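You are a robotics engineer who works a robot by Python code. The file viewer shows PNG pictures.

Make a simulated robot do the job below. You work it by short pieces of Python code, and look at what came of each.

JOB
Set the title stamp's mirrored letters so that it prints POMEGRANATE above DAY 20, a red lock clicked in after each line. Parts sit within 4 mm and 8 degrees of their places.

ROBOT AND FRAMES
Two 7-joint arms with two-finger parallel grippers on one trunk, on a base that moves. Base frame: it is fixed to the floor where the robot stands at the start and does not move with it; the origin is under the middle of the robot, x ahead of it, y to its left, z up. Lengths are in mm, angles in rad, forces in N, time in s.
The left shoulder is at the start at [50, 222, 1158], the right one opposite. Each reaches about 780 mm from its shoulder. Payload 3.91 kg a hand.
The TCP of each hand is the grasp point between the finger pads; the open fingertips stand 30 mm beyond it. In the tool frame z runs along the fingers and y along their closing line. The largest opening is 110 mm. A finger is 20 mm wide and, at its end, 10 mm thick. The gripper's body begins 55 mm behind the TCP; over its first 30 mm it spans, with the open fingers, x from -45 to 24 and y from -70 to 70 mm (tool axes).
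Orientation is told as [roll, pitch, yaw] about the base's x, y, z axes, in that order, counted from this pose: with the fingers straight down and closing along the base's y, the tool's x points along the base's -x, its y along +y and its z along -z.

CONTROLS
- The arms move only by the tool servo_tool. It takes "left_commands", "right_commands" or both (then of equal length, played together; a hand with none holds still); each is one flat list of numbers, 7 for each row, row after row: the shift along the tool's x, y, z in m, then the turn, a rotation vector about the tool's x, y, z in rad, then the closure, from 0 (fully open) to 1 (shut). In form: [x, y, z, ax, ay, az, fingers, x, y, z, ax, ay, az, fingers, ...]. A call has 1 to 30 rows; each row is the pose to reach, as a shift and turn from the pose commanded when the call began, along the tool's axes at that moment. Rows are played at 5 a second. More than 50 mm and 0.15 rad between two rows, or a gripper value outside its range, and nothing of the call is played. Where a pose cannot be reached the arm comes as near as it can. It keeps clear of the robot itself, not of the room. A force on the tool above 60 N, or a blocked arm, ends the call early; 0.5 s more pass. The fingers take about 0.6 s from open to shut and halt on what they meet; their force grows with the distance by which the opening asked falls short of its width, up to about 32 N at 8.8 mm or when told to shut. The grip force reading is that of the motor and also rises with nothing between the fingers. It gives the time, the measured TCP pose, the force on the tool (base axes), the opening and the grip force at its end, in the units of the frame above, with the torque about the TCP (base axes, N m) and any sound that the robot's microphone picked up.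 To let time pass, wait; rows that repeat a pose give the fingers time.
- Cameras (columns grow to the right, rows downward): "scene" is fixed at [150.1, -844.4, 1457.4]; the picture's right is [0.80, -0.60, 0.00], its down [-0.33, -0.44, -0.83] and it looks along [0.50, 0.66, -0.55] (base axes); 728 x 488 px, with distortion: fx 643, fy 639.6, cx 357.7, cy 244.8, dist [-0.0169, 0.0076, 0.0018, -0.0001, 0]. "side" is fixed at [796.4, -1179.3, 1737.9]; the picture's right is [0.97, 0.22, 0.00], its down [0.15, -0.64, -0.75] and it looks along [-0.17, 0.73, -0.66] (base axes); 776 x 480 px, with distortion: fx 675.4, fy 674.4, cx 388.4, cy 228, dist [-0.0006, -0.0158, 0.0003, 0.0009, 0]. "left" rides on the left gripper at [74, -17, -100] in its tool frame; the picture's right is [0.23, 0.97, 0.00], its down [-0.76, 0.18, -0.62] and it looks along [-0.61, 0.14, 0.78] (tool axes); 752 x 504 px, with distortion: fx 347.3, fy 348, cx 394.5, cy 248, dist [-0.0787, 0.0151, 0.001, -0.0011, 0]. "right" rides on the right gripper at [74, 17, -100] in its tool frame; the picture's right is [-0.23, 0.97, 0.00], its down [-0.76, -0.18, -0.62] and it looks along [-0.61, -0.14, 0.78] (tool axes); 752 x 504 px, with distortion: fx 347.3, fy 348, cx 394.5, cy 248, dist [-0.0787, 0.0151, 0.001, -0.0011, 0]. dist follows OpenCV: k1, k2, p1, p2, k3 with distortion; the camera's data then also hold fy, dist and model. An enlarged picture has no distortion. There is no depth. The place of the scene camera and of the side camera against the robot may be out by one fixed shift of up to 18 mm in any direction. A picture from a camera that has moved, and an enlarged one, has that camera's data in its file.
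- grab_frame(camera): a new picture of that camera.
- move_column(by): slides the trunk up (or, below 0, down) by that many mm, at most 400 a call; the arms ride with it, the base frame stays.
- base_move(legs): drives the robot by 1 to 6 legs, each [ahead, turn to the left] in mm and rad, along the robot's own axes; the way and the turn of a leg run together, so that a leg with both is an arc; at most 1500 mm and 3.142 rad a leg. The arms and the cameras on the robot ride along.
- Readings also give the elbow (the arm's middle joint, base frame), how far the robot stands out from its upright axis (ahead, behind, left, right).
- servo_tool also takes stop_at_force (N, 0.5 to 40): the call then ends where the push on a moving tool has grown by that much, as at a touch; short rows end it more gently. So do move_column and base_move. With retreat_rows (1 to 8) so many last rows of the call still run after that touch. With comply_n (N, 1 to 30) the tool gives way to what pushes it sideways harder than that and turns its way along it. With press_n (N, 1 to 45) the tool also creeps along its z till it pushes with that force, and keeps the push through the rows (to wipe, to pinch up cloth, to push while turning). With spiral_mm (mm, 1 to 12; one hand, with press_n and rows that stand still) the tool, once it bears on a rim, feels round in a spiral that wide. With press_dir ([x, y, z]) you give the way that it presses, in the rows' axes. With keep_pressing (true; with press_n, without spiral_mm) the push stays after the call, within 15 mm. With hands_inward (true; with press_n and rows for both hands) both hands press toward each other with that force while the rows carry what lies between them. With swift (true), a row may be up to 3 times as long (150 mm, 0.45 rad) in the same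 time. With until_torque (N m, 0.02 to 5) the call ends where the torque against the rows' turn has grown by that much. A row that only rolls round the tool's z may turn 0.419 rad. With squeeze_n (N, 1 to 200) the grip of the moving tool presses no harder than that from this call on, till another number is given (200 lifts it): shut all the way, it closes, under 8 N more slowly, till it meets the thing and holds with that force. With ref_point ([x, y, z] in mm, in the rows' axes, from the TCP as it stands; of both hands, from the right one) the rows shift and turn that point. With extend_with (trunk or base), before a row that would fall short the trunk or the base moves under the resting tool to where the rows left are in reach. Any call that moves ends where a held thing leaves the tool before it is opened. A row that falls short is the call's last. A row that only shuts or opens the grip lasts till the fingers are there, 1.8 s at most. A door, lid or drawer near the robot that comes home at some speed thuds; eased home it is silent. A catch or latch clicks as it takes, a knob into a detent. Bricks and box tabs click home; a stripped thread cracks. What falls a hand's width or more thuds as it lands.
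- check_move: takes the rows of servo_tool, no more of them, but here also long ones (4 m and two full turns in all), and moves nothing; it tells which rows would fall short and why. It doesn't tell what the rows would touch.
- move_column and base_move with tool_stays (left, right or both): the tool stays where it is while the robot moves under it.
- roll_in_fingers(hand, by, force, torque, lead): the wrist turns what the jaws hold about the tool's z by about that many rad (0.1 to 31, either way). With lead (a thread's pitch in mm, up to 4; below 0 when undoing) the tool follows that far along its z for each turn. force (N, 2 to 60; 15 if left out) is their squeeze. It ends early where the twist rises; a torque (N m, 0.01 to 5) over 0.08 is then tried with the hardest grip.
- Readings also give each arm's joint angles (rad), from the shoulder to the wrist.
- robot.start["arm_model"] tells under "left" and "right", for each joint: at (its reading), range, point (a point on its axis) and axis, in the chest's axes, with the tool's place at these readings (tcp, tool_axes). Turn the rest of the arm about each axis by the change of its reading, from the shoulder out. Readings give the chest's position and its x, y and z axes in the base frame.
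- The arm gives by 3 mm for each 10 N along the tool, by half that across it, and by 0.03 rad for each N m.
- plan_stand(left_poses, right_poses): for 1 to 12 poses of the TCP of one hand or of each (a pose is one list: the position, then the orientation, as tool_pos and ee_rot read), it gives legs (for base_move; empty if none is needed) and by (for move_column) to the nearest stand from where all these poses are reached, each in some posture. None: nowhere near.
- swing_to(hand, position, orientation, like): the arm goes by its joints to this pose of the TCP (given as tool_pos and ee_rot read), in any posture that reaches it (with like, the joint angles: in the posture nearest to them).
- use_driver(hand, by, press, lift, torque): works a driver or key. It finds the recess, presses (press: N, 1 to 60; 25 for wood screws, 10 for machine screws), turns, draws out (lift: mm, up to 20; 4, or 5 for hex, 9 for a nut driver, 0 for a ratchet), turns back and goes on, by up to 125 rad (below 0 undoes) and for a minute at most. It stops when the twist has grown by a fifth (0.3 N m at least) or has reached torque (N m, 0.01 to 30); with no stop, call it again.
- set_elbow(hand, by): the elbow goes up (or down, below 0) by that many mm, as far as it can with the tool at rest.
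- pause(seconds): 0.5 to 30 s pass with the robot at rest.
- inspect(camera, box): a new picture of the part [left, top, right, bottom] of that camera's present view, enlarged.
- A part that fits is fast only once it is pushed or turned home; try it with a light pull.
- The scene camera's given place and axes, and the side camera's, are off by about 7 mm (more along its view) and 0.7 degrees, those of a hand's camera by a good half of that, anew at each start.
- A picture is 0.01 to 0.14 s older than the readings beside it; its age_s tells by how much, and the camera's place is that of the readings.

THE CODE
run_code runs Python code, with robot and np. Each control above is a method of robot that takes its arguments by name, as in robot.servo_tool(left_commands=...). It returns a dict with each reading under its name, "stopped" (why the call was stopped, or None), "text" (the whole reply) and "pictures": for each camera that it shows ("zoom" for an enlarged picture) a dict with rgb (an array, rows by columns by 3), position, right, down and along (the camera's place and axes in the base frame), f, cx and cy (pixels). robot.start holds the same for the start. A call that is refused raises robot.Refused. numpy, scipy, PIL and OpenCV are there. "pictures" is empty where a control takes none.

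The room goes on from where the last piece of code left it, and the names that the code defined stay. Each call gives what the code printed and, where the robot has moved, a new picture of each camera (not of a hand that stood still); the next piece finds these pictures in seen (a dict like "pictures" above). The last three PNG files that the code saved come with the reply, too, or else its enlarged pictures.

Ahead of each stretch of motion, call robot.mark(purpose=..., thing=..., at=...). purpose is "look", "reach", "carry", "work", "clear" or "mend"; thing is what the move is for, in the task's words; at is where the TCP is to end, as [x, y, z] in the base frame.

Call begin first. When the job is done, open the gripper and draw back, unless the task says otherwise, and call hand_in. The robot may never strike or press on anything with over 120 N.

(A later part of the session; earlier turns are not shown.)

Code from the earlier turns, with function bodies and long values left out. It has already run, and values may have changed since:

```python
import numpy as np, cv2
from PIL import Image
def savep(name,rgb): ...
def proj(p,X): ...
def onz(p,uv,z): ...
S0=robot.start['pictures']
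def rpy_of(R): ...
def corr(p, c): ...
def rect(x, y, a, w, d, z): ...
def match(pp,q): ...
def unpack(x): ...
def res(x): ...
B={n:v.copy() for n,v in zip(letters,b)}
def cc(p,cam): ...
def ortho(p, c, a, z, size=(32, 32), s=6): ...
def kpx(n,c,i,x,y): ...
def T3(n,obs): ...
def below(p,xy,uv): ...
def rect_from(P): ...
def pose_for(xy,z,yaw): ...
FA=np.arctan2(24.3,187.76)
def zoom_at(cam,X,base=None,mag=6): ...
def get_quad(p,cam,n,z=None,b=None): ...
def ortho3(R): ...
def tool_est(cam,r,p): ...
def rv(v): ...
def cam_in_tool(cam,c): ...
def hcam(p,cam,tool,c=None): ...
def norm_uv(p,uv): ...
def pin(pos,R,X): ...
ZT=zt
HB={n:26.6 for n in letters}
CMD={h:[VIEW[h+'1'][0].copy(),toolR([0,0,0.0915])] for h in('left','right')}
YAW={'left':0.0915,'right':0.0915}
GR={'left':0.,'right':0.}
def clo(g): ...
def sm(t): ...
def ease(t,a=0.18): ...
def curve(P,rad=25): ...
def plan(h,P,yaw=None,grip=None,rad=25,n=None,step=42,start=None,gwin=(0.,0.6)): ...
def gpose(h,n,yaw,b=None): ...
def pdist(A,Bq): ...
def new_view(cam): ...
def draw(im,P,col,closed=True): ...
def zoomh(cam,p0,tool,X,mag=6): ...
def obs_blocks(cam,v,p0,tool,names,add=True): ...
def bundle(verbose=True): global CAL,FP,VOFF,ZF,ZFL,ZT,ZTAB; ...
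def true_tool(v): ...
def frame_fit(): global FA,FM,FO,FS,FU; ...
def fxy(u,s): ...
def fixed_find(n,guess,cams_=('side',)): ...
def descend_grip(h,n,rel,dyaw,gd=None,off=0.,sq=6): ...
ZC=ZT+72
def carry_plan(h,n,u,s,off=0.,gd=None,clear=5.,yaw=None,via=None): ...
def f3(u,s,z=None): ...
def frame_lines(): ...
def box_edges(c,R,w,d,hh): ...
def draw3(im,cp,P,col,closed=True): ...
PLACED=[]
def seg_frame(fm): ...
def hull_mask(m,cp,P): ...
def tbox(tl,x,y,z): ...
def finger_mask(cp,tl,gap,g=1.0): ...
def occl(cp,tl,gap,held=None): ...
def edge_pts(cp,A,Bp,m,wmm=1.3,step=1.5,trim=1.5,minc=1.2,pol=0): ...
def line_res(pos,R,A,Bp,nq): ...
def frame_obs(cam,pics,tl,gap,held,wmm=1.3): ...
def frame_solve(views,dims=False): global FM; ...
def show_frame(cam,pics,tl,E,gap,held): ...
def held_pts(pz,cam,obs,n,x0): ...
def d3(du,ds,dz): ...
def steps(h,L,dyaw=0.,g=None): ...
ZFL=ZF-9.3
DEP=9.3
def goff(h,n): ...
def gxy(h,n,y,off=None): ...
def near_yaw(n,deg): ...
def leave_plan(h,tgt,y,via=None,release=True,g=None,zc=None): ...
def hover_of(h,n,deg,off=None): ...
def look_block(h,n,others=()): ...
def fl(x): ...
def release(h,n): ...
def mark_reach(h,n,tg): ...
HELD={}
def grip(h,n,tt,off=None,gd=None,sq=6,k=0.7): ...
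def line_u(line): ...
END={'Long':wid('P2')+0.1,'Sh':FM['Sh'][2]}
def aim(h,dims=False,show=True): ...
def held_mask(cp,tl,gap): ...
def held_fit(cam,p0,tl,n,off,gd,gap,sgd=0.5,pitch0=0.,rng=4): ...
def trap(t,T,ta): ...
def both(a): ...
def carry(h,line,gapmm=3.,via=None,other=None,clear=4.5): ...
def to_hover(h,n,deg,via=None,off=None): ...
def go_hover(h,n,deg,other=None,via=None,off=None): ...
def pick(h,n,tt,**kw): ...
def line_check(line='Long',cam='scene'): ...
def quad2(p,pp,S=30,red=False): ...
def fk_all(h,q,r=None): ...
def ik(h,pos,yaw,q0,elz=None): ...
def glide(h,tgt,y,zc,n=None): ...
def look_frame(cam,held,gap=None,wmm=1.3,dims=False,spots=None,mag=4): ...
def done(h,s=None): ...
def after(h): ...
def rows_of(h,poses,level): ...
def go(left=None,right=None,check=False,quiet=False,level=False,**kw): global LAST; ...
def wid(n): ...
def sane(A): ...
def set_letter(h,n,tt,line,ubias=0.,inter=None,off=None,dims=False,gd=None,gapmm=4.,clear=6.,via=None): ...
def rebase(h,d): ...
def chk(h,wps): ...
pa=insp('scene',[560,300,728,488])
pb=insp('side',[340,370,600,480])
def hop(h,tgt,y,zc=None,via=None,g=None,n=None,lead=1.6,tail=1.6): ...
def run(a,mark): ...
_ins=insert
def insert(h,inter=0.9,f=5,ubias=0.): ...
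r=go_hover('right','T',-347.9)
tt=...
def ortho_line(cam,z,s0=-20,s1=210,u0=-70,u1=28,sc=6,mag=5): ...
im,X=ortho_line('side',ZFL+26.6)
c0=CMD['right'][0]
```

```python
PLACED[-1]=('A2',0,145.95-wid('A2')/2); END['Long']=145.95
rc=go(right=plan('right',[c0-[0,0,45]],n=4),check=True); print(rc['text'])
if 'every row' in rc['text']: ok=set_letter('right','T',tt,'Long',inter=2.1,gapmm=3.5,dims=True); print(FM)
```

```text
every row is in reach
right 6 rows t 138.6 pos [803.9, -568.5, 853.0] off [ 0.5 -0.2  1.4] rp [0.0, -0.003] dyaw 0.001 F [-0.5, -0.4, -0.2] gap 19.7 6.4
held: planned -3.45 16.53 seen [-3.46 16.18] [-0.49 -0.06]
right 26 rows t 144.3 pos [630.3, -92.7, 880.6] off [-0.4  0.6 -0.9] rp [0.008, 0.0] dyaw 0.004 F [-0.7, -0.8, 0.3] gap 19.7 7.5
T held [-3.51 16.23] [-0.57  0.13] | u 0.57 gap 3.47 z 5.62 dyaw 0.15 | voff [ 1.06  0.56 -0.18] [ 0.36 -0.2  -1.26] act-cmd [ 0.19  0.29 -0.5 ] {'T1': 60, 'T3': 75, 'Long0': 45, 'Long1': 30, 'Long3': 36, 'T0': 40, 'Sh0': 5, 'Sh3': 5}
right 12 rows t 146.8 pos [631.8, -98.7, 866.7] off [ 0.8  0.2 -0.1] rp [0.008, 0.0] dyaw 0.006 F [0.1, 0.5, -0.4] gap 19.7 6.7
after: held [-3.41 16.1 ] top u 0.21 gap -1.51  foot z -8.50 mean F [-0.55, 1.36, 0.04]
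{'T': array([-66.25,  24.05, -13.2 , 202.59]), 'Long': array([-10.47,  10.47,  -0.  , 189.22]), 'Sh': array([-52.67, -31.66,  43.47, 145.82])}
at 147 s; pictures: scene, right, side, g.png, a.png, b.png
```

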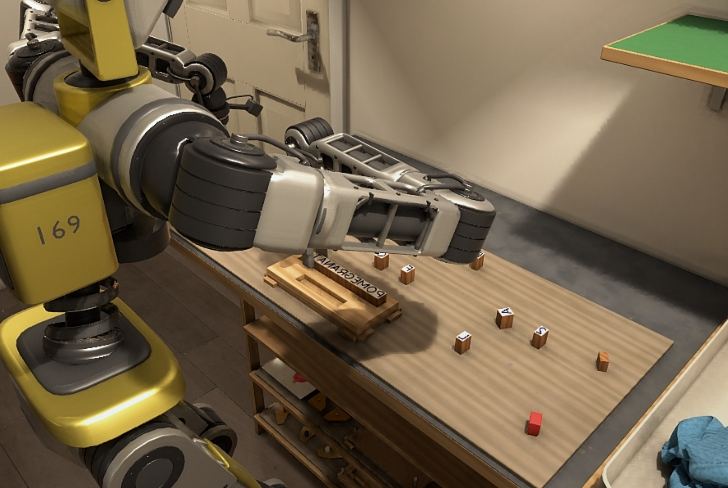

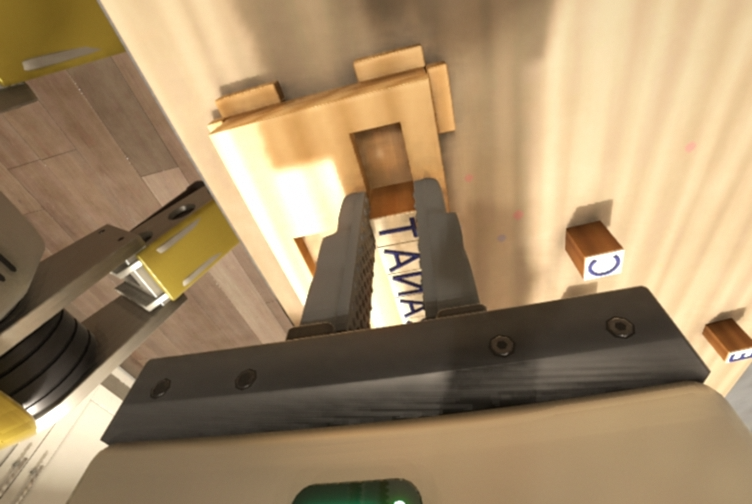

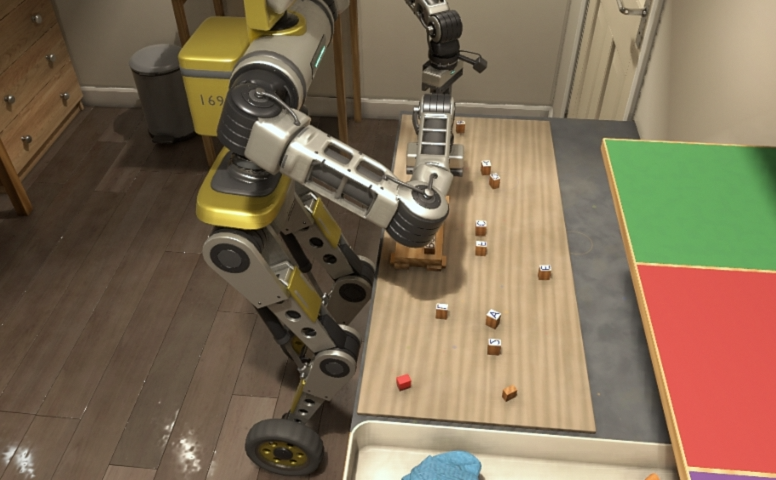

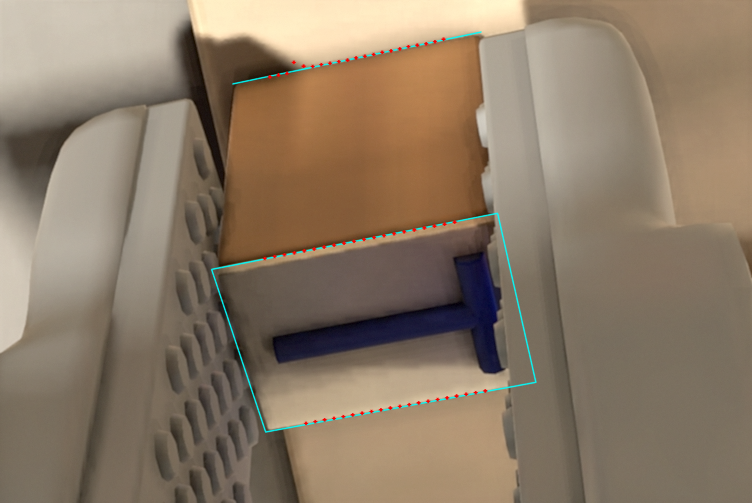

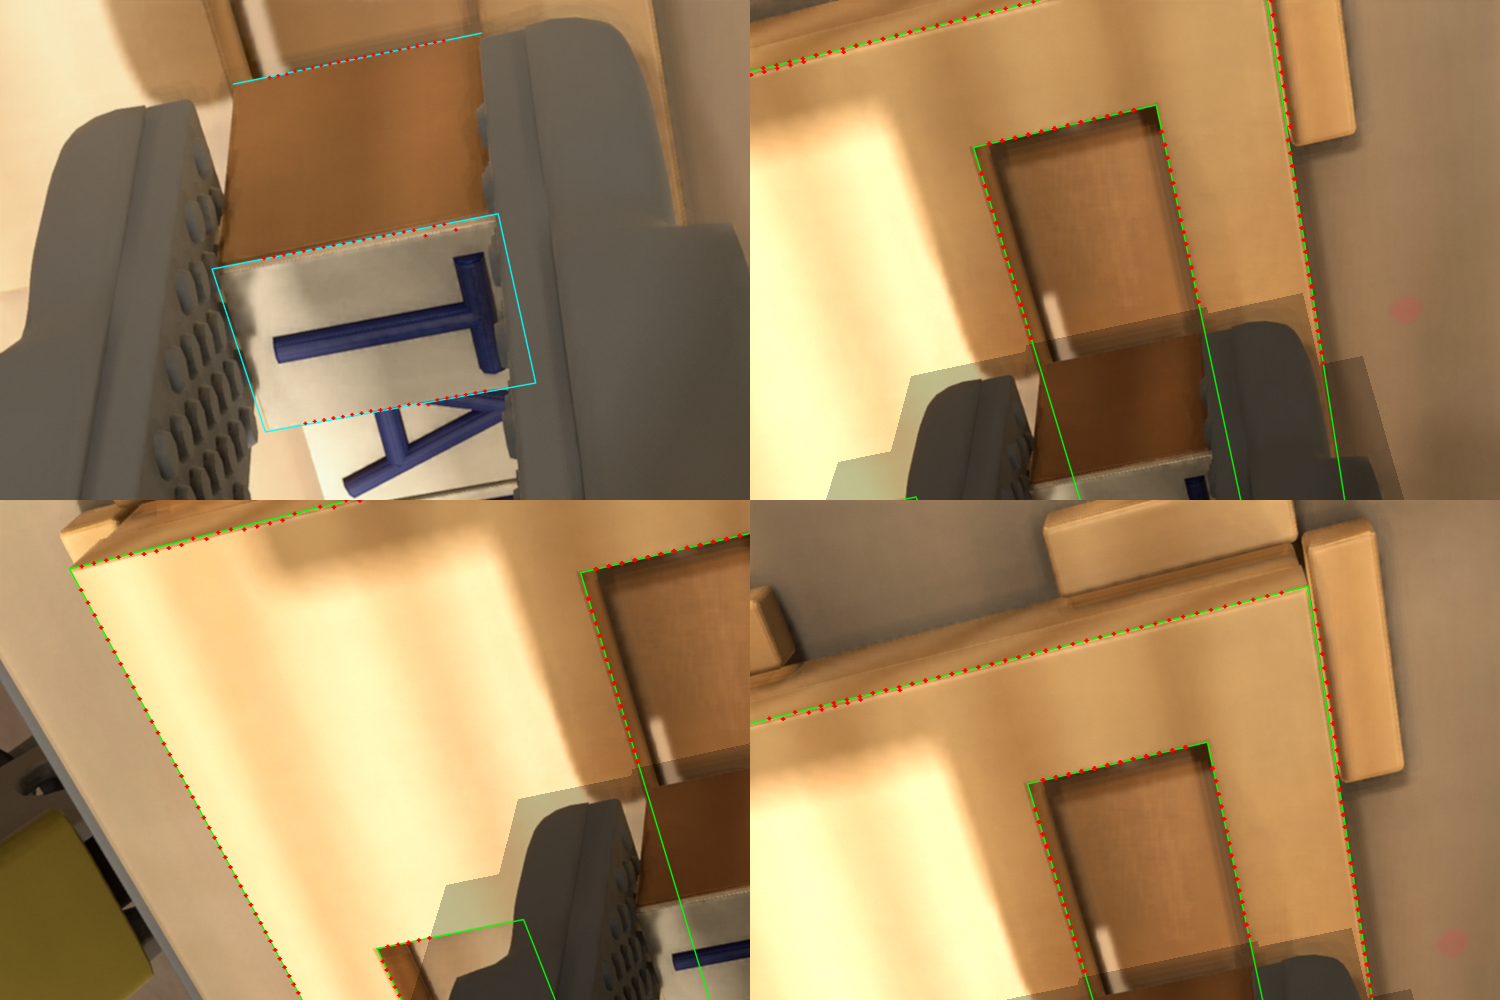

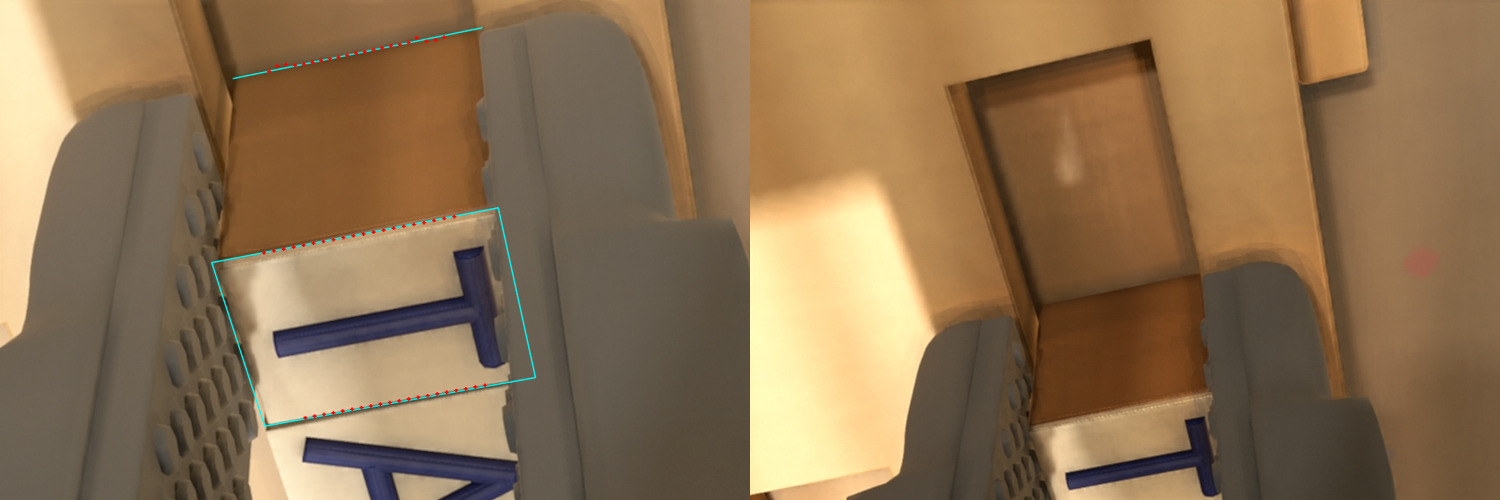

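```python
done('right')
r=go_hover('right','E2',-76.4)
if r:
    tt=look_block('right','E2',[]); savep('h.png',np.array(Image.open('a.png')))
    ok=set_letter('right','E2',tt,'Long',inter=1.9,gapmm=4)
```

```text
right 10 rows t 150.0 pos [869.8, -242.3, 897.7] off [ 1.6 -0.5  1.9] rp [0.0, -0.004] dyaw -0.002 F [0.1, 0.2, -0.2] gap 30.7 0.1
E2 in tool [-3.74 -0.55 62.14] actual-cmd [0.57 0.01 2.17] voff [ 0.17  0.37 -0.23] ZT 835.85
right 6 rows t 152.6 pos [868.0, -242.5, 849.4] off [ 0.2 -0.6 -0.3] rp [0.001, -0.004] dyaw 0.006 F [0.0, 0.6, 0.5] gap 19.6 5.3
held: planned -3.98 14.86 seen [-3.98 15.08] [-0.41  0.01]
right 12 rows t 155.3 pos [628.6, -79.8, 879.0] off [-0.1 -1.3 -1.1] rp [0.004, -0.002] dyaw 0.006 F [0.3, 0.4, -0.2] gap 19.6 4.7
E2 held [-3.74 14.94] [-0.7   0.28] | u -0.77 gap 2.33 z 4.60 dyaw 0.31 | voff [-0.49 -0.06 -0.63] [-0.18 -0.27 -1.48] act-cmd [-0.8  -1.6  -1.44] {'T1': 22, 'T3': 144, 'Long0': 21, 'Long1': 12, 'Long3': 33, 'T0': 44}
right 12 rows t 157.9 pos [629.9, -82.3, 865.4] off [ 0.   0.3 -1. ] rp [0.006, -0.003] dyaw 0.002 F [0.1, 0.4, -1.1] gap 19.6 5.6
after: held [-3.71 15.16] top u 0.00 gap -0.50  foot z -8.89 mean F [-0.18, 0.84, -0.31]
at 158 s; pictures: scene, right, side, g.png, a.png, b.png
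```

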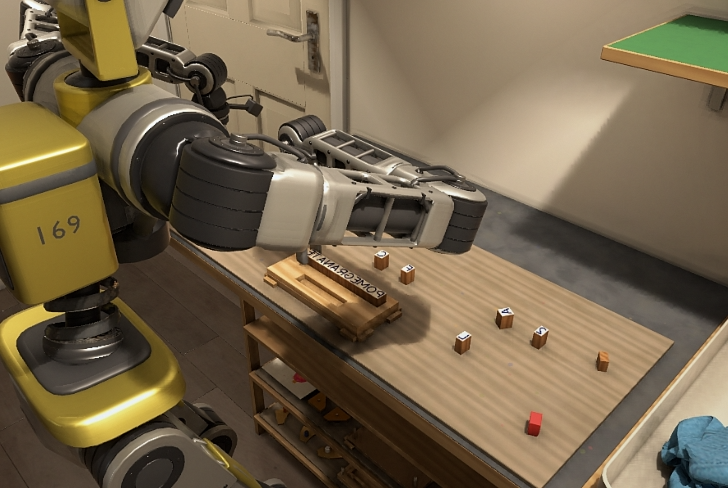

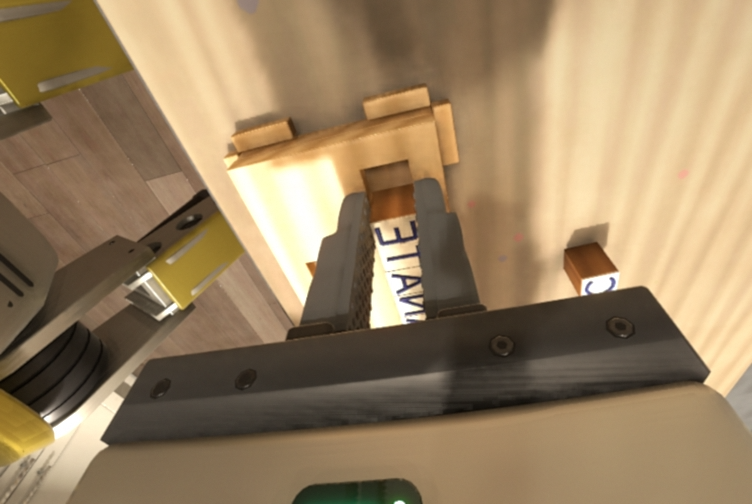

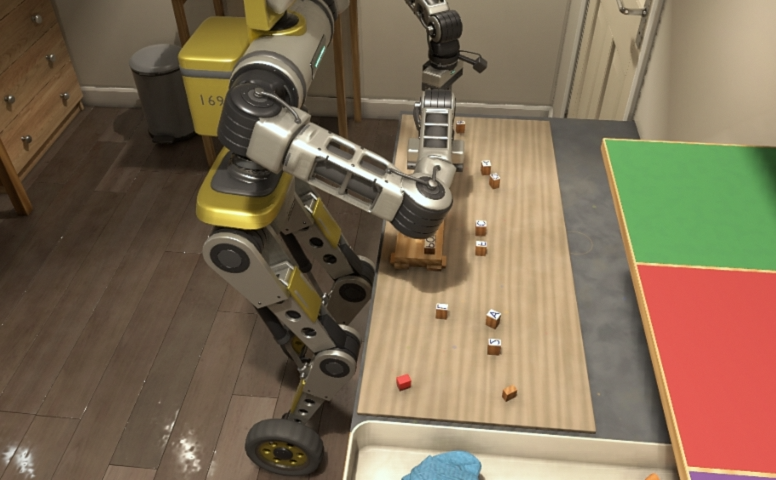

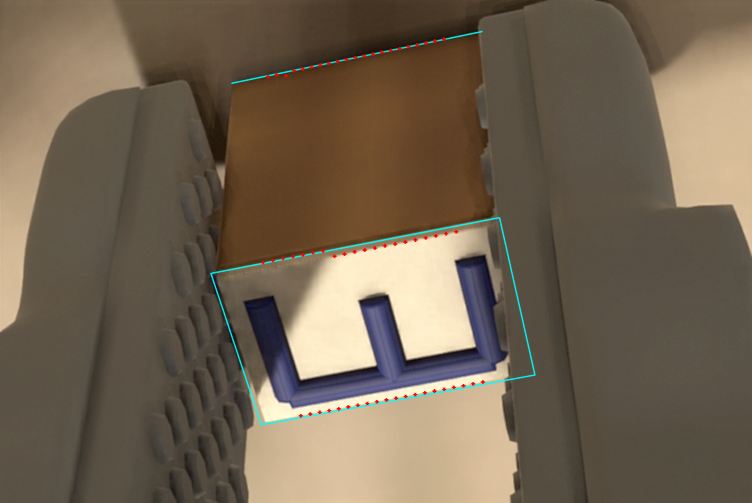

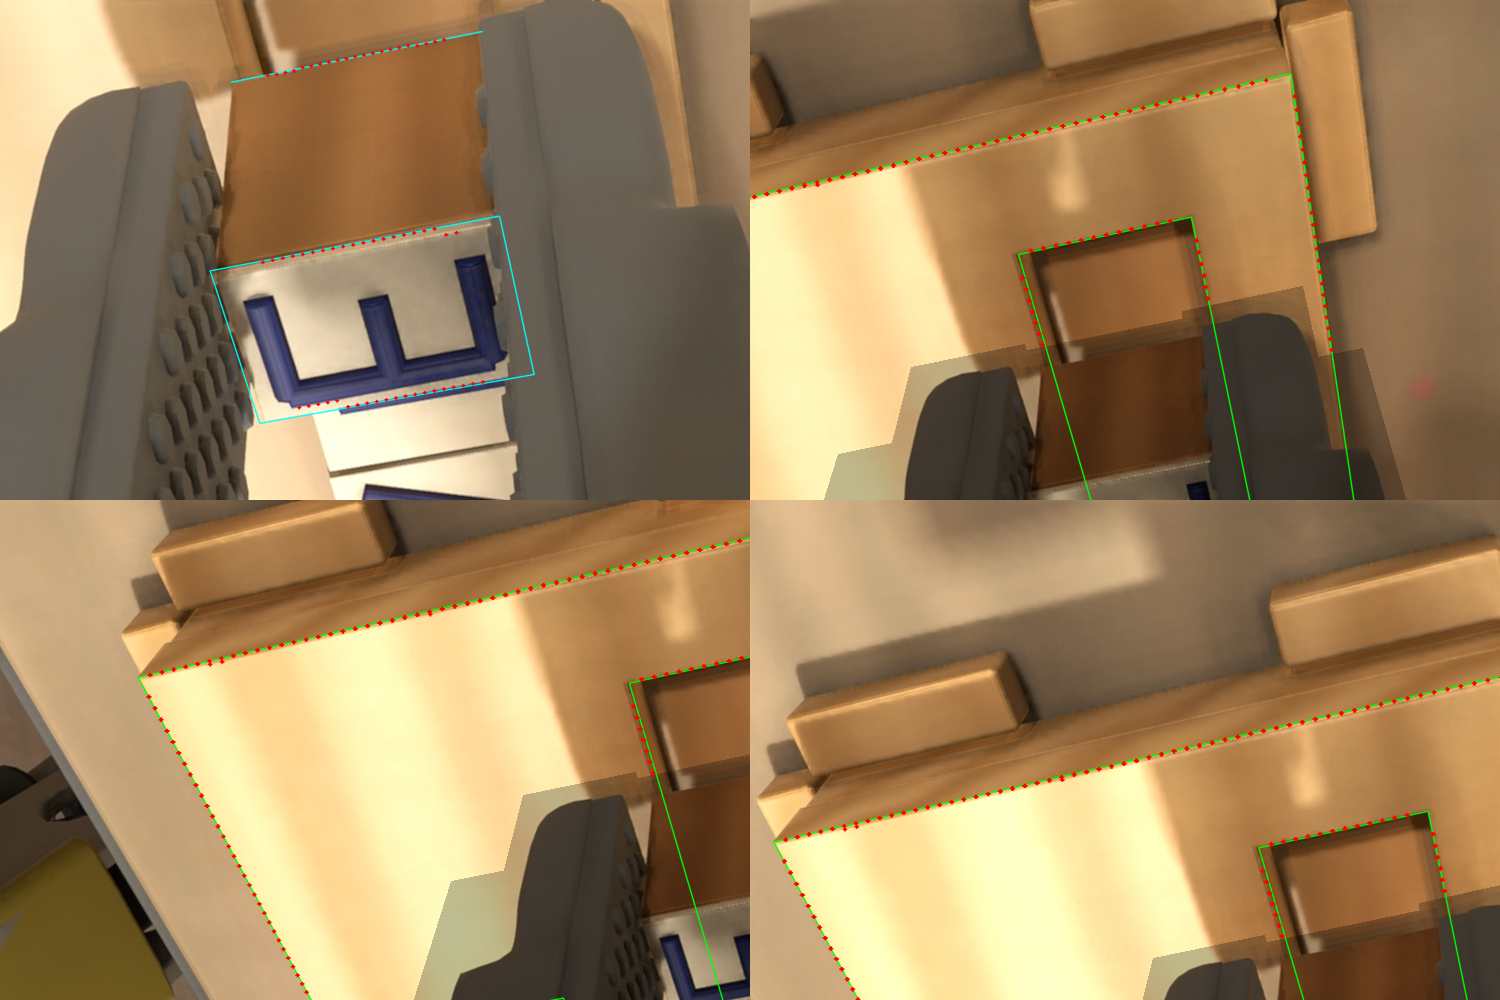

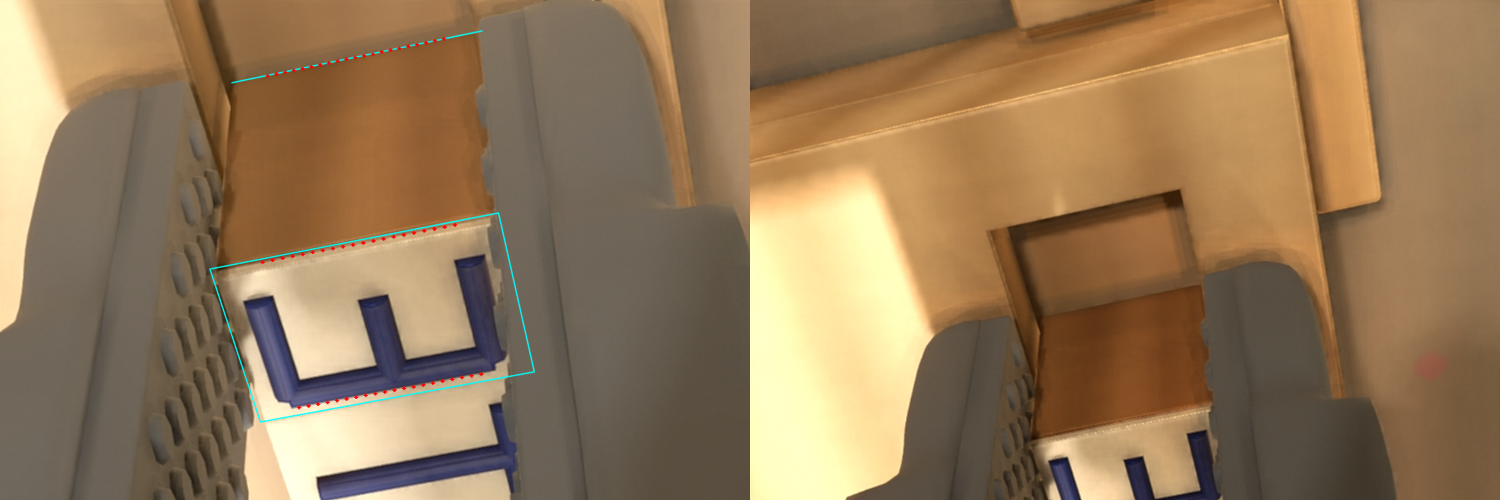

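```python
def look_plain(h,n,red=True):
    v,p0,tool=new_view(h); z=ZT-26.6+HB[n]
    p=zoomh(h,p0,tool,[*B[n][:2],z]); cp=hcam(p,h,tool); pp=proj(cp,rect(*B[n],z))
    q=quad2(p,pp,red=red); im=p['rgb'].copy(); draw(im,q,(0,0,255)); draw(im,pp,(0,255,0)); savep('h.png',im)
    b_=rect_from(onz(cp,q,z)); print(n,'seen',b_[:2],np.degrees(b_[2]),b_[3:],'model',B[n][:2],np.degrees(B[n][2]),B[n][3:],'act-cmd',tool[0]-CMD[h][0])
    return tool,b_,p,q
done('right')
r=go_hover('left','K1',160.5,other={'right':to_hover('right','A3',-292.4)})
if r:
    print(r['right_joint angles'],r['right_elbow'])
    tt,bK,p,q=look_plain('left','K1')
    im,X=ortho_line('side',ZFL+26.6); savep('a.png',im)
    p,im=line_check(); savep('s.png',im)
```

```text
left 20 rows t 162.9 pos [599.2, 125.6, 890.6] off [-0.6 -0.5  0.1] rp [-0.003, -0.004] dyaw 0.002 F [-0.7, -0.5, 0.6] gap 29.6 0.0
right 20 rows t 162.9 pos [786.2, -385.0, 894.9] off [-0.6 -1.5 -0.9] rp [-0.003, 0.001] dyaw 0.001 F [0.4, 0.4, 0.7] gap 29.6 0.0
[0.941, 0.909, -0.937, 1.686, -1.934, 1.716, 2.679] [555.7, -558.5, 1048.9]
K1 seen [603.62 124.57] 70.4204693881556 [14.09 20.06] model [603.37 125.16] -109.52456785560261 [13.81 19.66] act-cmd [-0.47  0.16  0.36]
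at 163 s; pictures: scene, right, left, side, h.png, a.png, s.png
```

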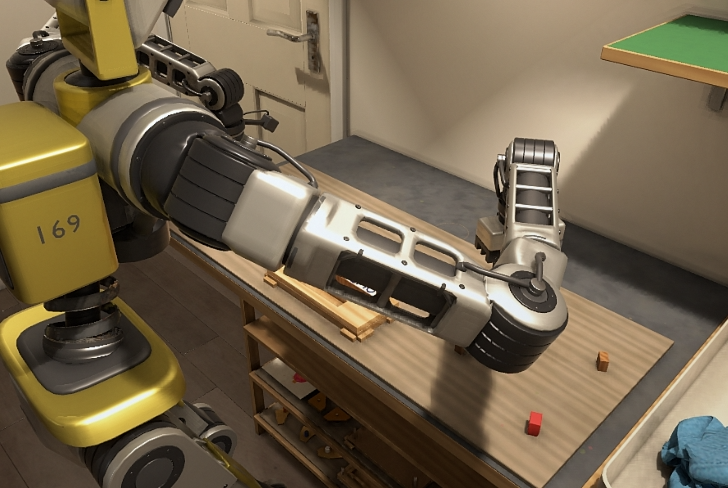

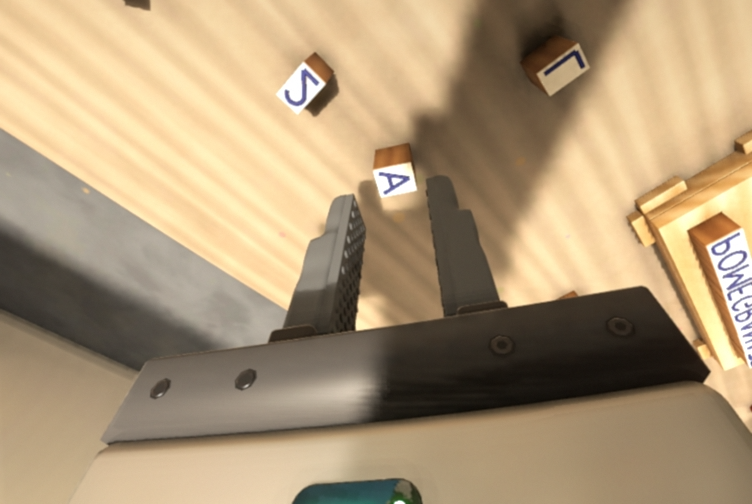

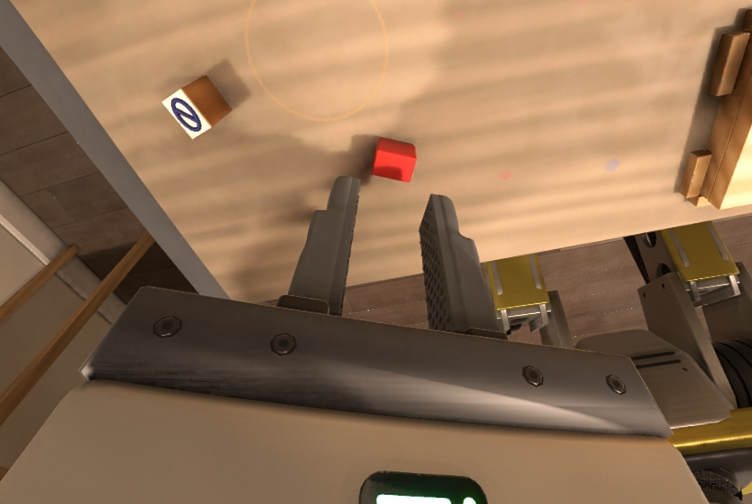

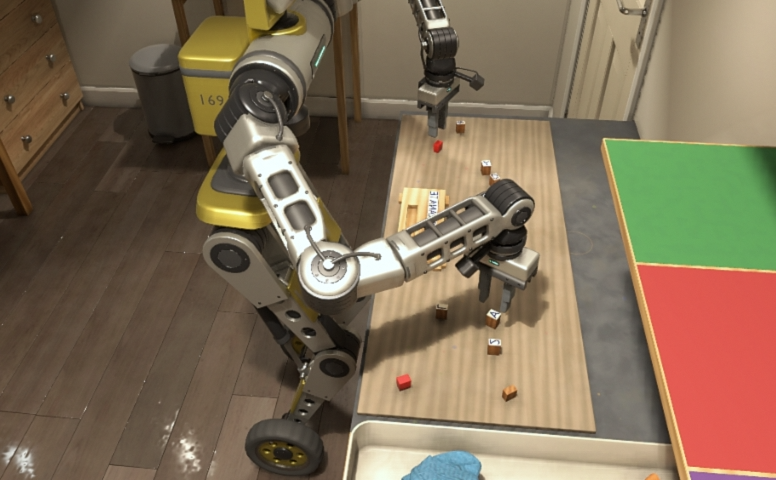

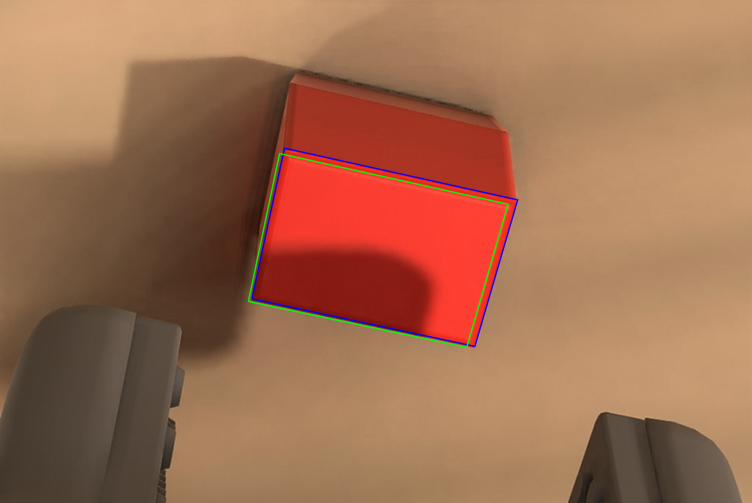

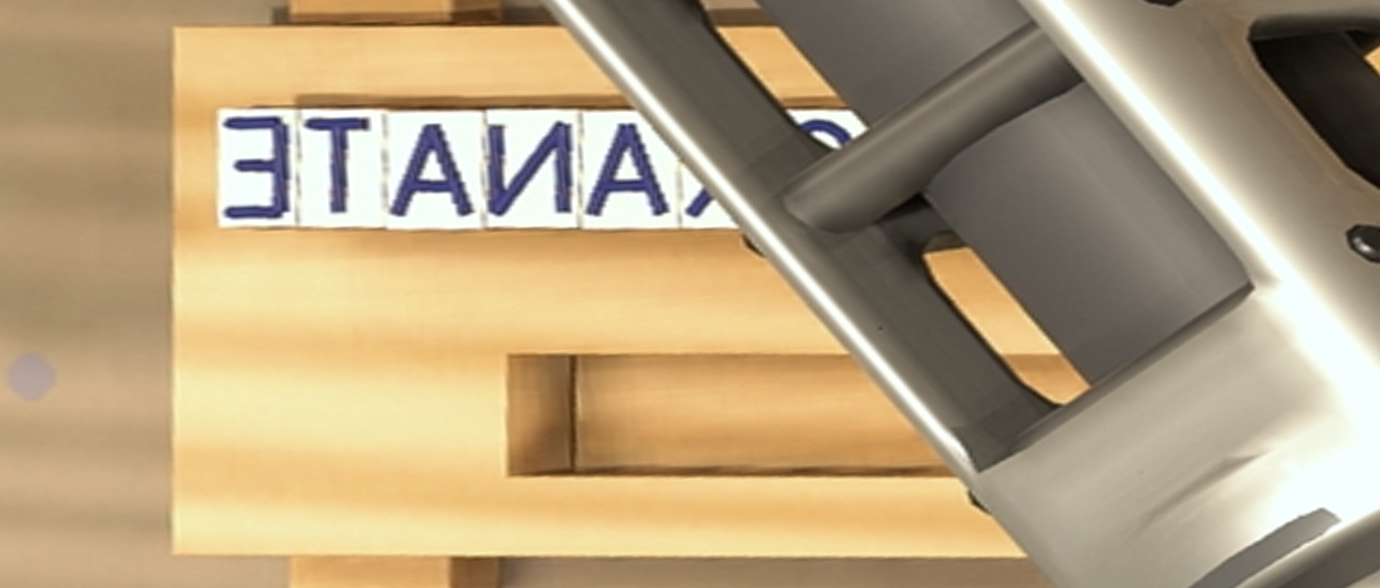

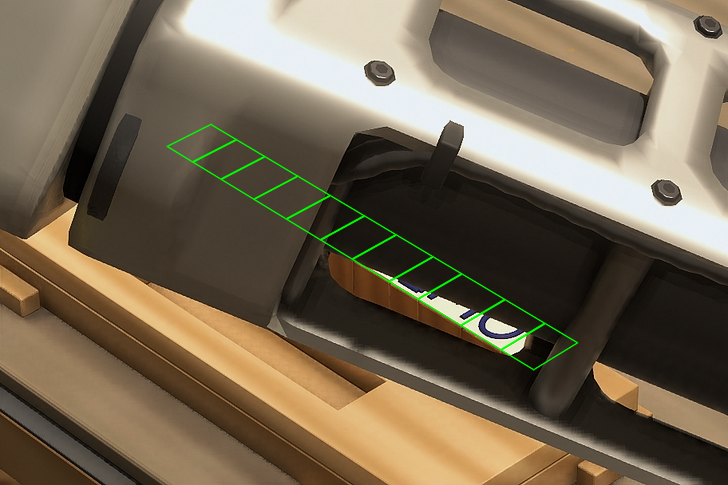

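```python
B['K1']=np.array([*bK[:2],B['K1'][2],14.0,20.0]); FOOT={'K1':4.5,'K2':4.5}
END['Long']=173.7
mark_reach('left','K1',B['K1'])
if pick('left','K1',tt,off=4.0,gd=20.8):
    r=carry('left','Long',gapmm=3.5,clear=6.)
    if r: A,p0,t2=aim('left')
```

```text
left 6 rows t 165.1 pos [601.5, 126.6, 849.8] off [ 1.3  0.8 -1.5] rp [-0.003, -0.004] dyaw 0.002 F [-0.2, 1.2, 0.0] gap 19.8 6.3
held: planned 4.00 19.49 seen [ 4.1  18.91] [ 1.47 -0.16]
left 13 rows t 168.1 pos [626.6, -65.8, 878.4] off [-0.5 -0.1 -0.7] rp [0.0, 0.001] dyaw 0.002 F [0.1, -0.6, 0.2] gap 19.8 6.3
K1 held [ 3.75 19.31] [ 0.02 -0.02] | u -0.64 gap 4.40 z 4.96 dyaw 0.27 | voff [0.01 0.72 0.3 ] [ 3.29 -0.01  2.37] act-cmd [-1.    0.65 -0.62] {'T1': 27, 'T0': 78, 'T3': 13, 'Sh3': 19, 'Sh0': 18, 'Sh1': 14}
at 168 s; pictures: scene, left, side, g.png, a.png
```

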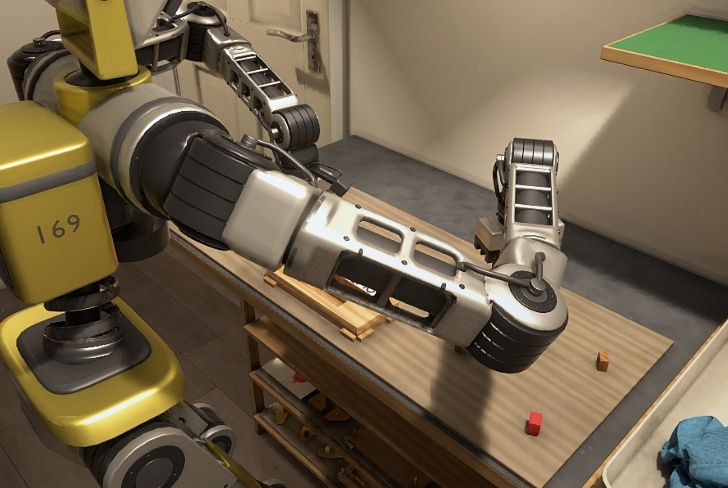

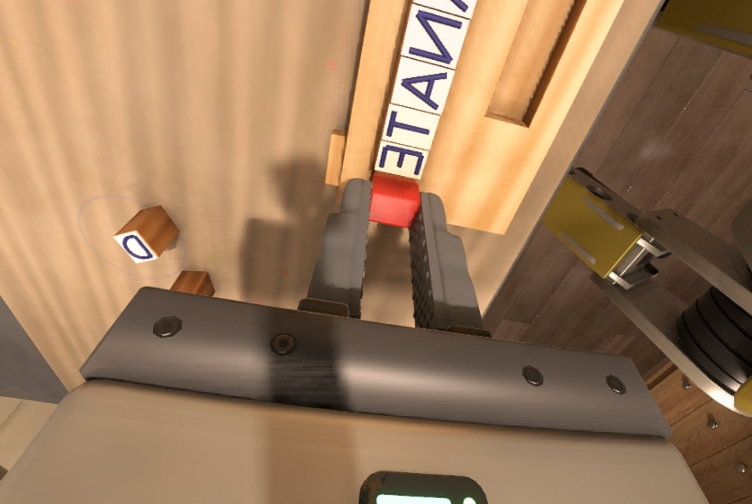

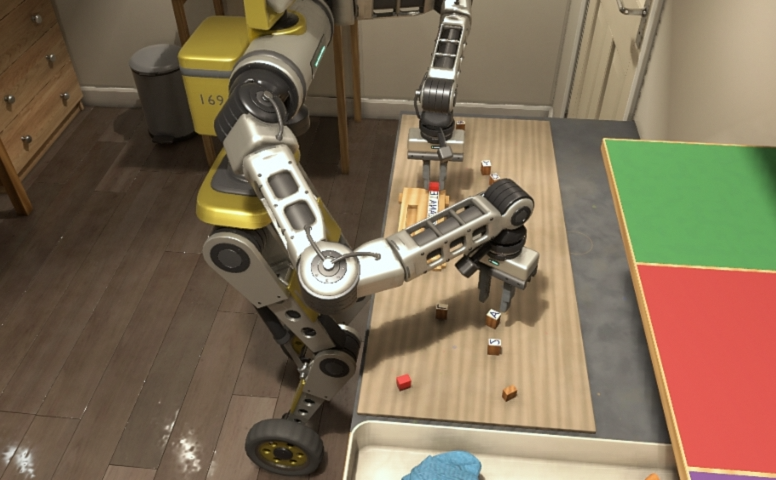

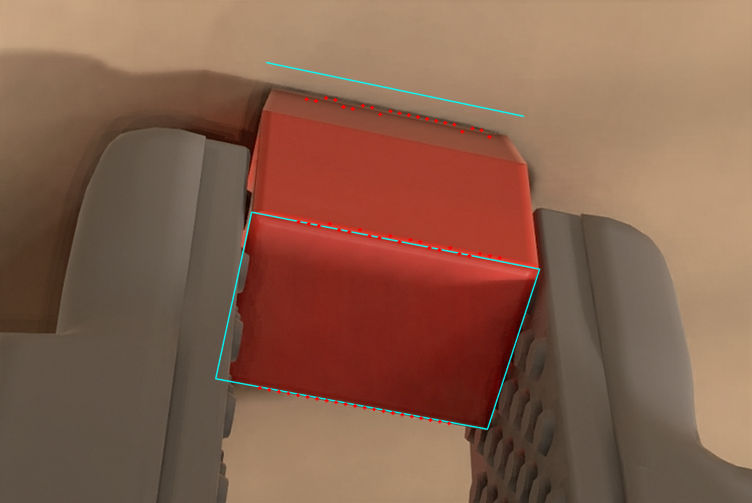

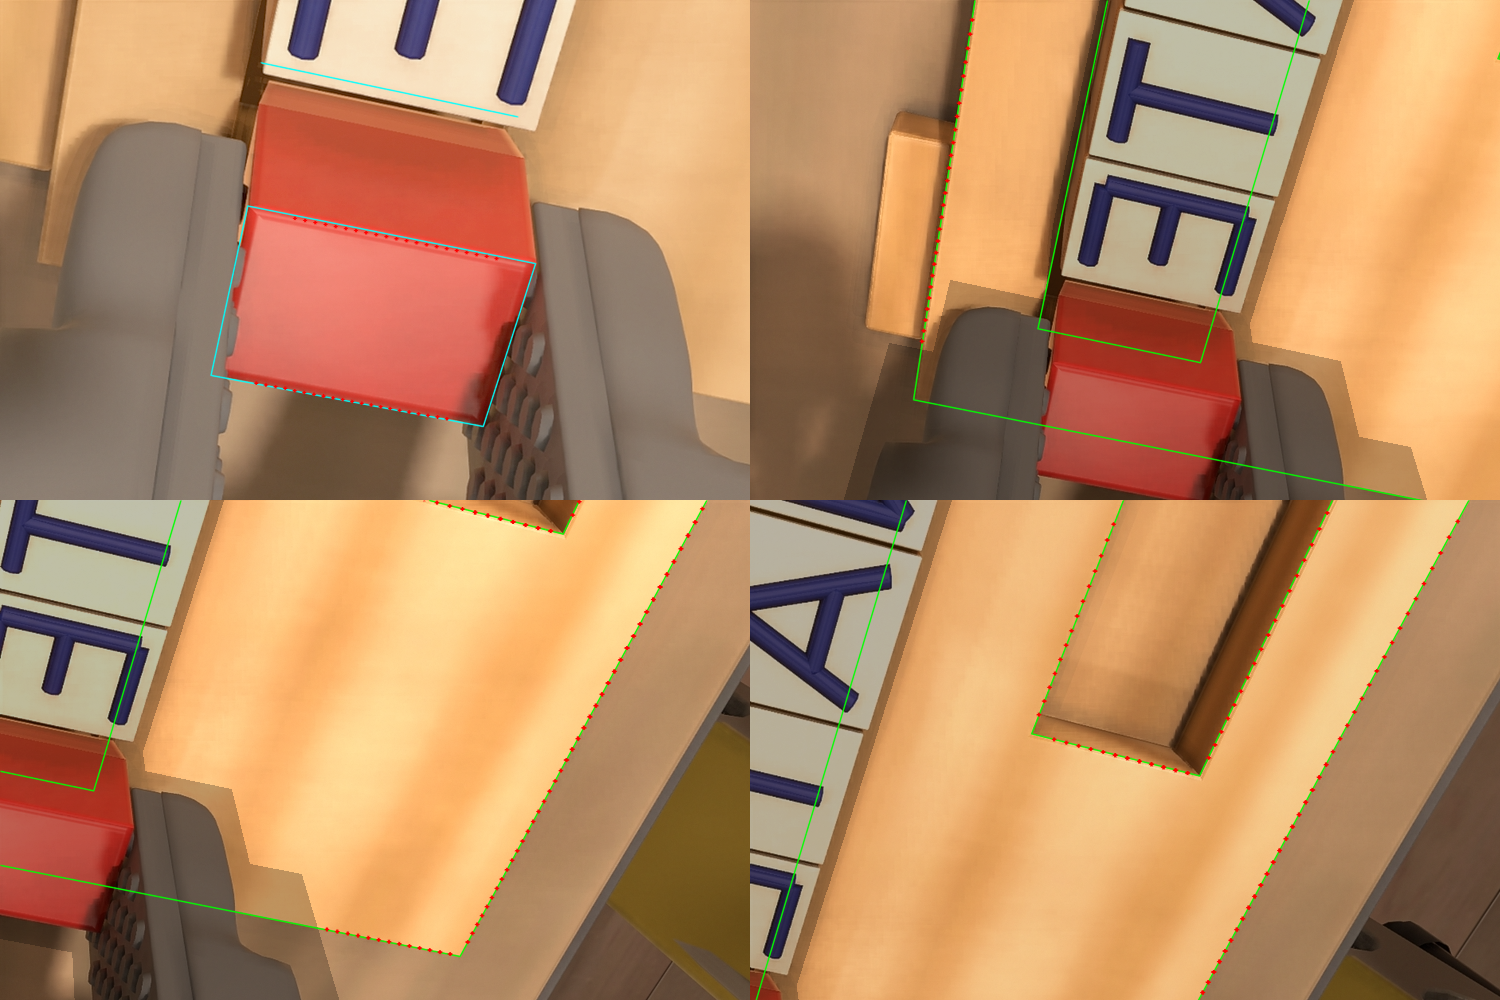

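```python
h='left'; A=HELD[h]['aim']; du=-0.8*A['u']; z0=A['z']; ds=-(A['gap']-0.55)
robot.mark(purpose='carry',thing='red lock',at=fl(CMD[h][0]+d3(du,ds,-z0-DEP)))
L=[(du,ds*.55,-z0+3),(du,ds,-z0+1.3),(du,ds,-z0),(du,ds,-z0-1.5),(du,ds,-z0-3),(du,ds,-z0-4.5),(du,ds,-z0-6),(du,ds,-z0-7.2),(du,ds,-z0-8.4),(du,ds,-z0-9.4),(du,ds,-z0-9.4),(du,ds,-z0-9.4)]
r=go(left=steps(h,L,-A['dyaw']*.7),stop_at_force=5); s,z=after(h)
```

```text
left 12 rows t 170.7 pos [627.4, -68.6, 865.2] off [-0.7  0.9  0.5] rp [-0.002, 0.001] dyaw 0.001 F [-0.3, 0.7, 3.2] gap 19.8 6.3
after: held [ 3.71 19.43] top u 0.29 gap 1.33  foot z -8.29 mean F [-0.47, -0.16, 2.64]
at 171 s; pictures: scene, left, side, b.png
```

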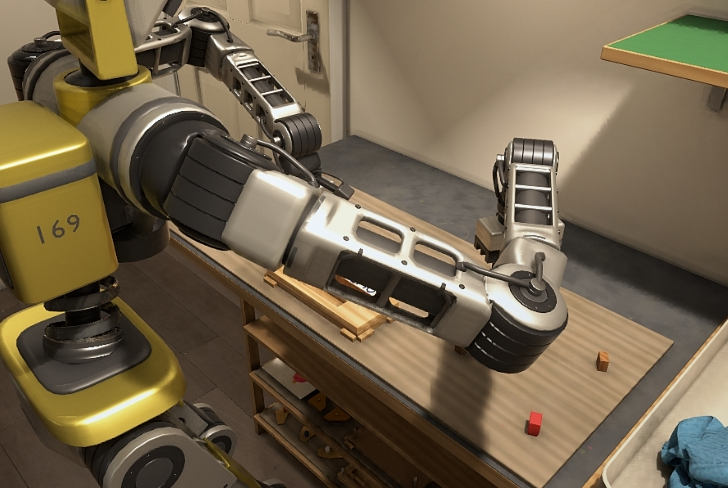

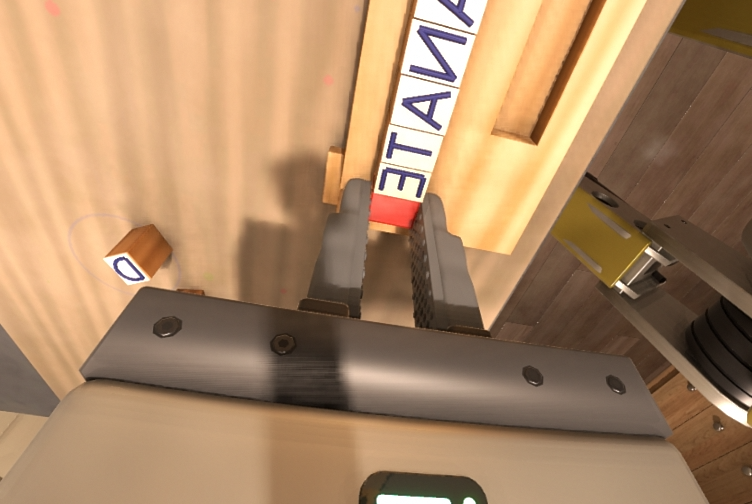

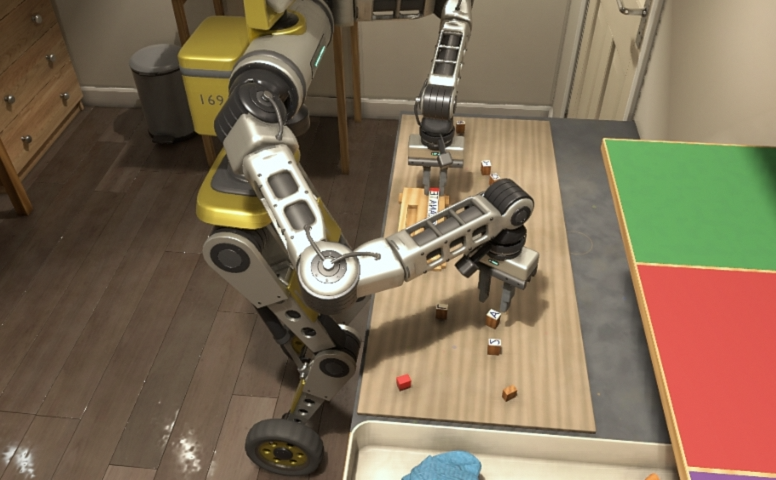

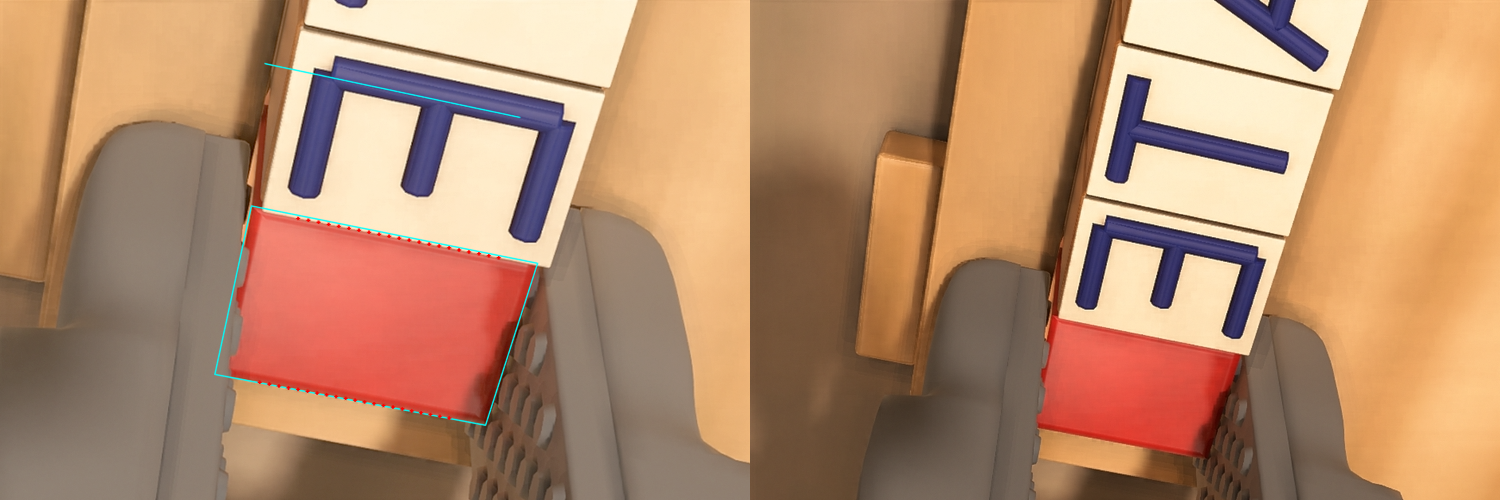

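```python
robot.mark(purpose='work',thing='red lock',at=fl(CMD[h][0]-[0,0,1.5]))
L=[(0,0,-0.7*i) for i in range(1,6)]; L+=[L[-1]]*2
r=go(left=steps(h,L),stop_at_force=14,squeeze_n=12); print(r['text']); s,z=after(h)
```

```text
left 7 rows t 172.5 pos [627.9, -69.5, 864.6] off [-0.2 -0.   3.4] rp [-0.004, -0.001] dyaw 0.001 F [-0.9, 0.6, 7.6] gap 19.5 9.9
STOP  ['heard: snap']
clock: 172.5
left_tool_pos: [627.9, -69.5, 864.6]
left_ee_rot: [-0.004, -0.001, 1.697]
left_wrist_force: [-0.9, 0.6, 7.6]
left_mean force: [-0.98, 1.15, 8.06]
left_torque: [0.06, 0.04, -0.04]
left_finger_gap: 19.5
left_finger_force: 9.9
left_joint angles: [1.571, 0.347, -1.932, 1.995, -1.728, 1.243, 0.138]
left_elbow: [610.8, 203.2, 1150.1]
right_tool_pos: [785.8, -384.6, 895.1]
right_ee_rot: [-0.005, 0.001, 1.183]
right_wrist_force: [0.5, 0.0, -0.1]
right_mean force: [-0.14, 0.03, 0.12]
right_torque: [-0.03, -0.02, 0.0]
right_finger_gap: 29.6
right_finger_force: 0.1
right_joint angles: [0.941, 0.909, -0.937, 1.686, -1.936, 1.714, 2.677]
right_elbow: [557.0, -557.0, 1052.2]
left joints allow a turn about the tool's z of: [3.142, -2.967]
trunk travel left (down, up): [-398.0, 84.0]
robot x, y, heading: [300.3, -132.3, 0.091]
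stands out: [518.0, 293.0, 368.0, 520.0]
chest position: [303.2, -132.2, 1157.3]
chest axes: [[0.9959, 0.0903, 0.0005], [-0.0903, 0.9959, -0.0001], [-0.0005, 0.0, 1.0]]
heard: snap
after: held [ 3.71 19.4 ] top u -0.16 gap 1.23  foot z -9.17 mean F [-0.98, 1.15, 8.06]
at 173 s; pictures: scene, side, b.png
```

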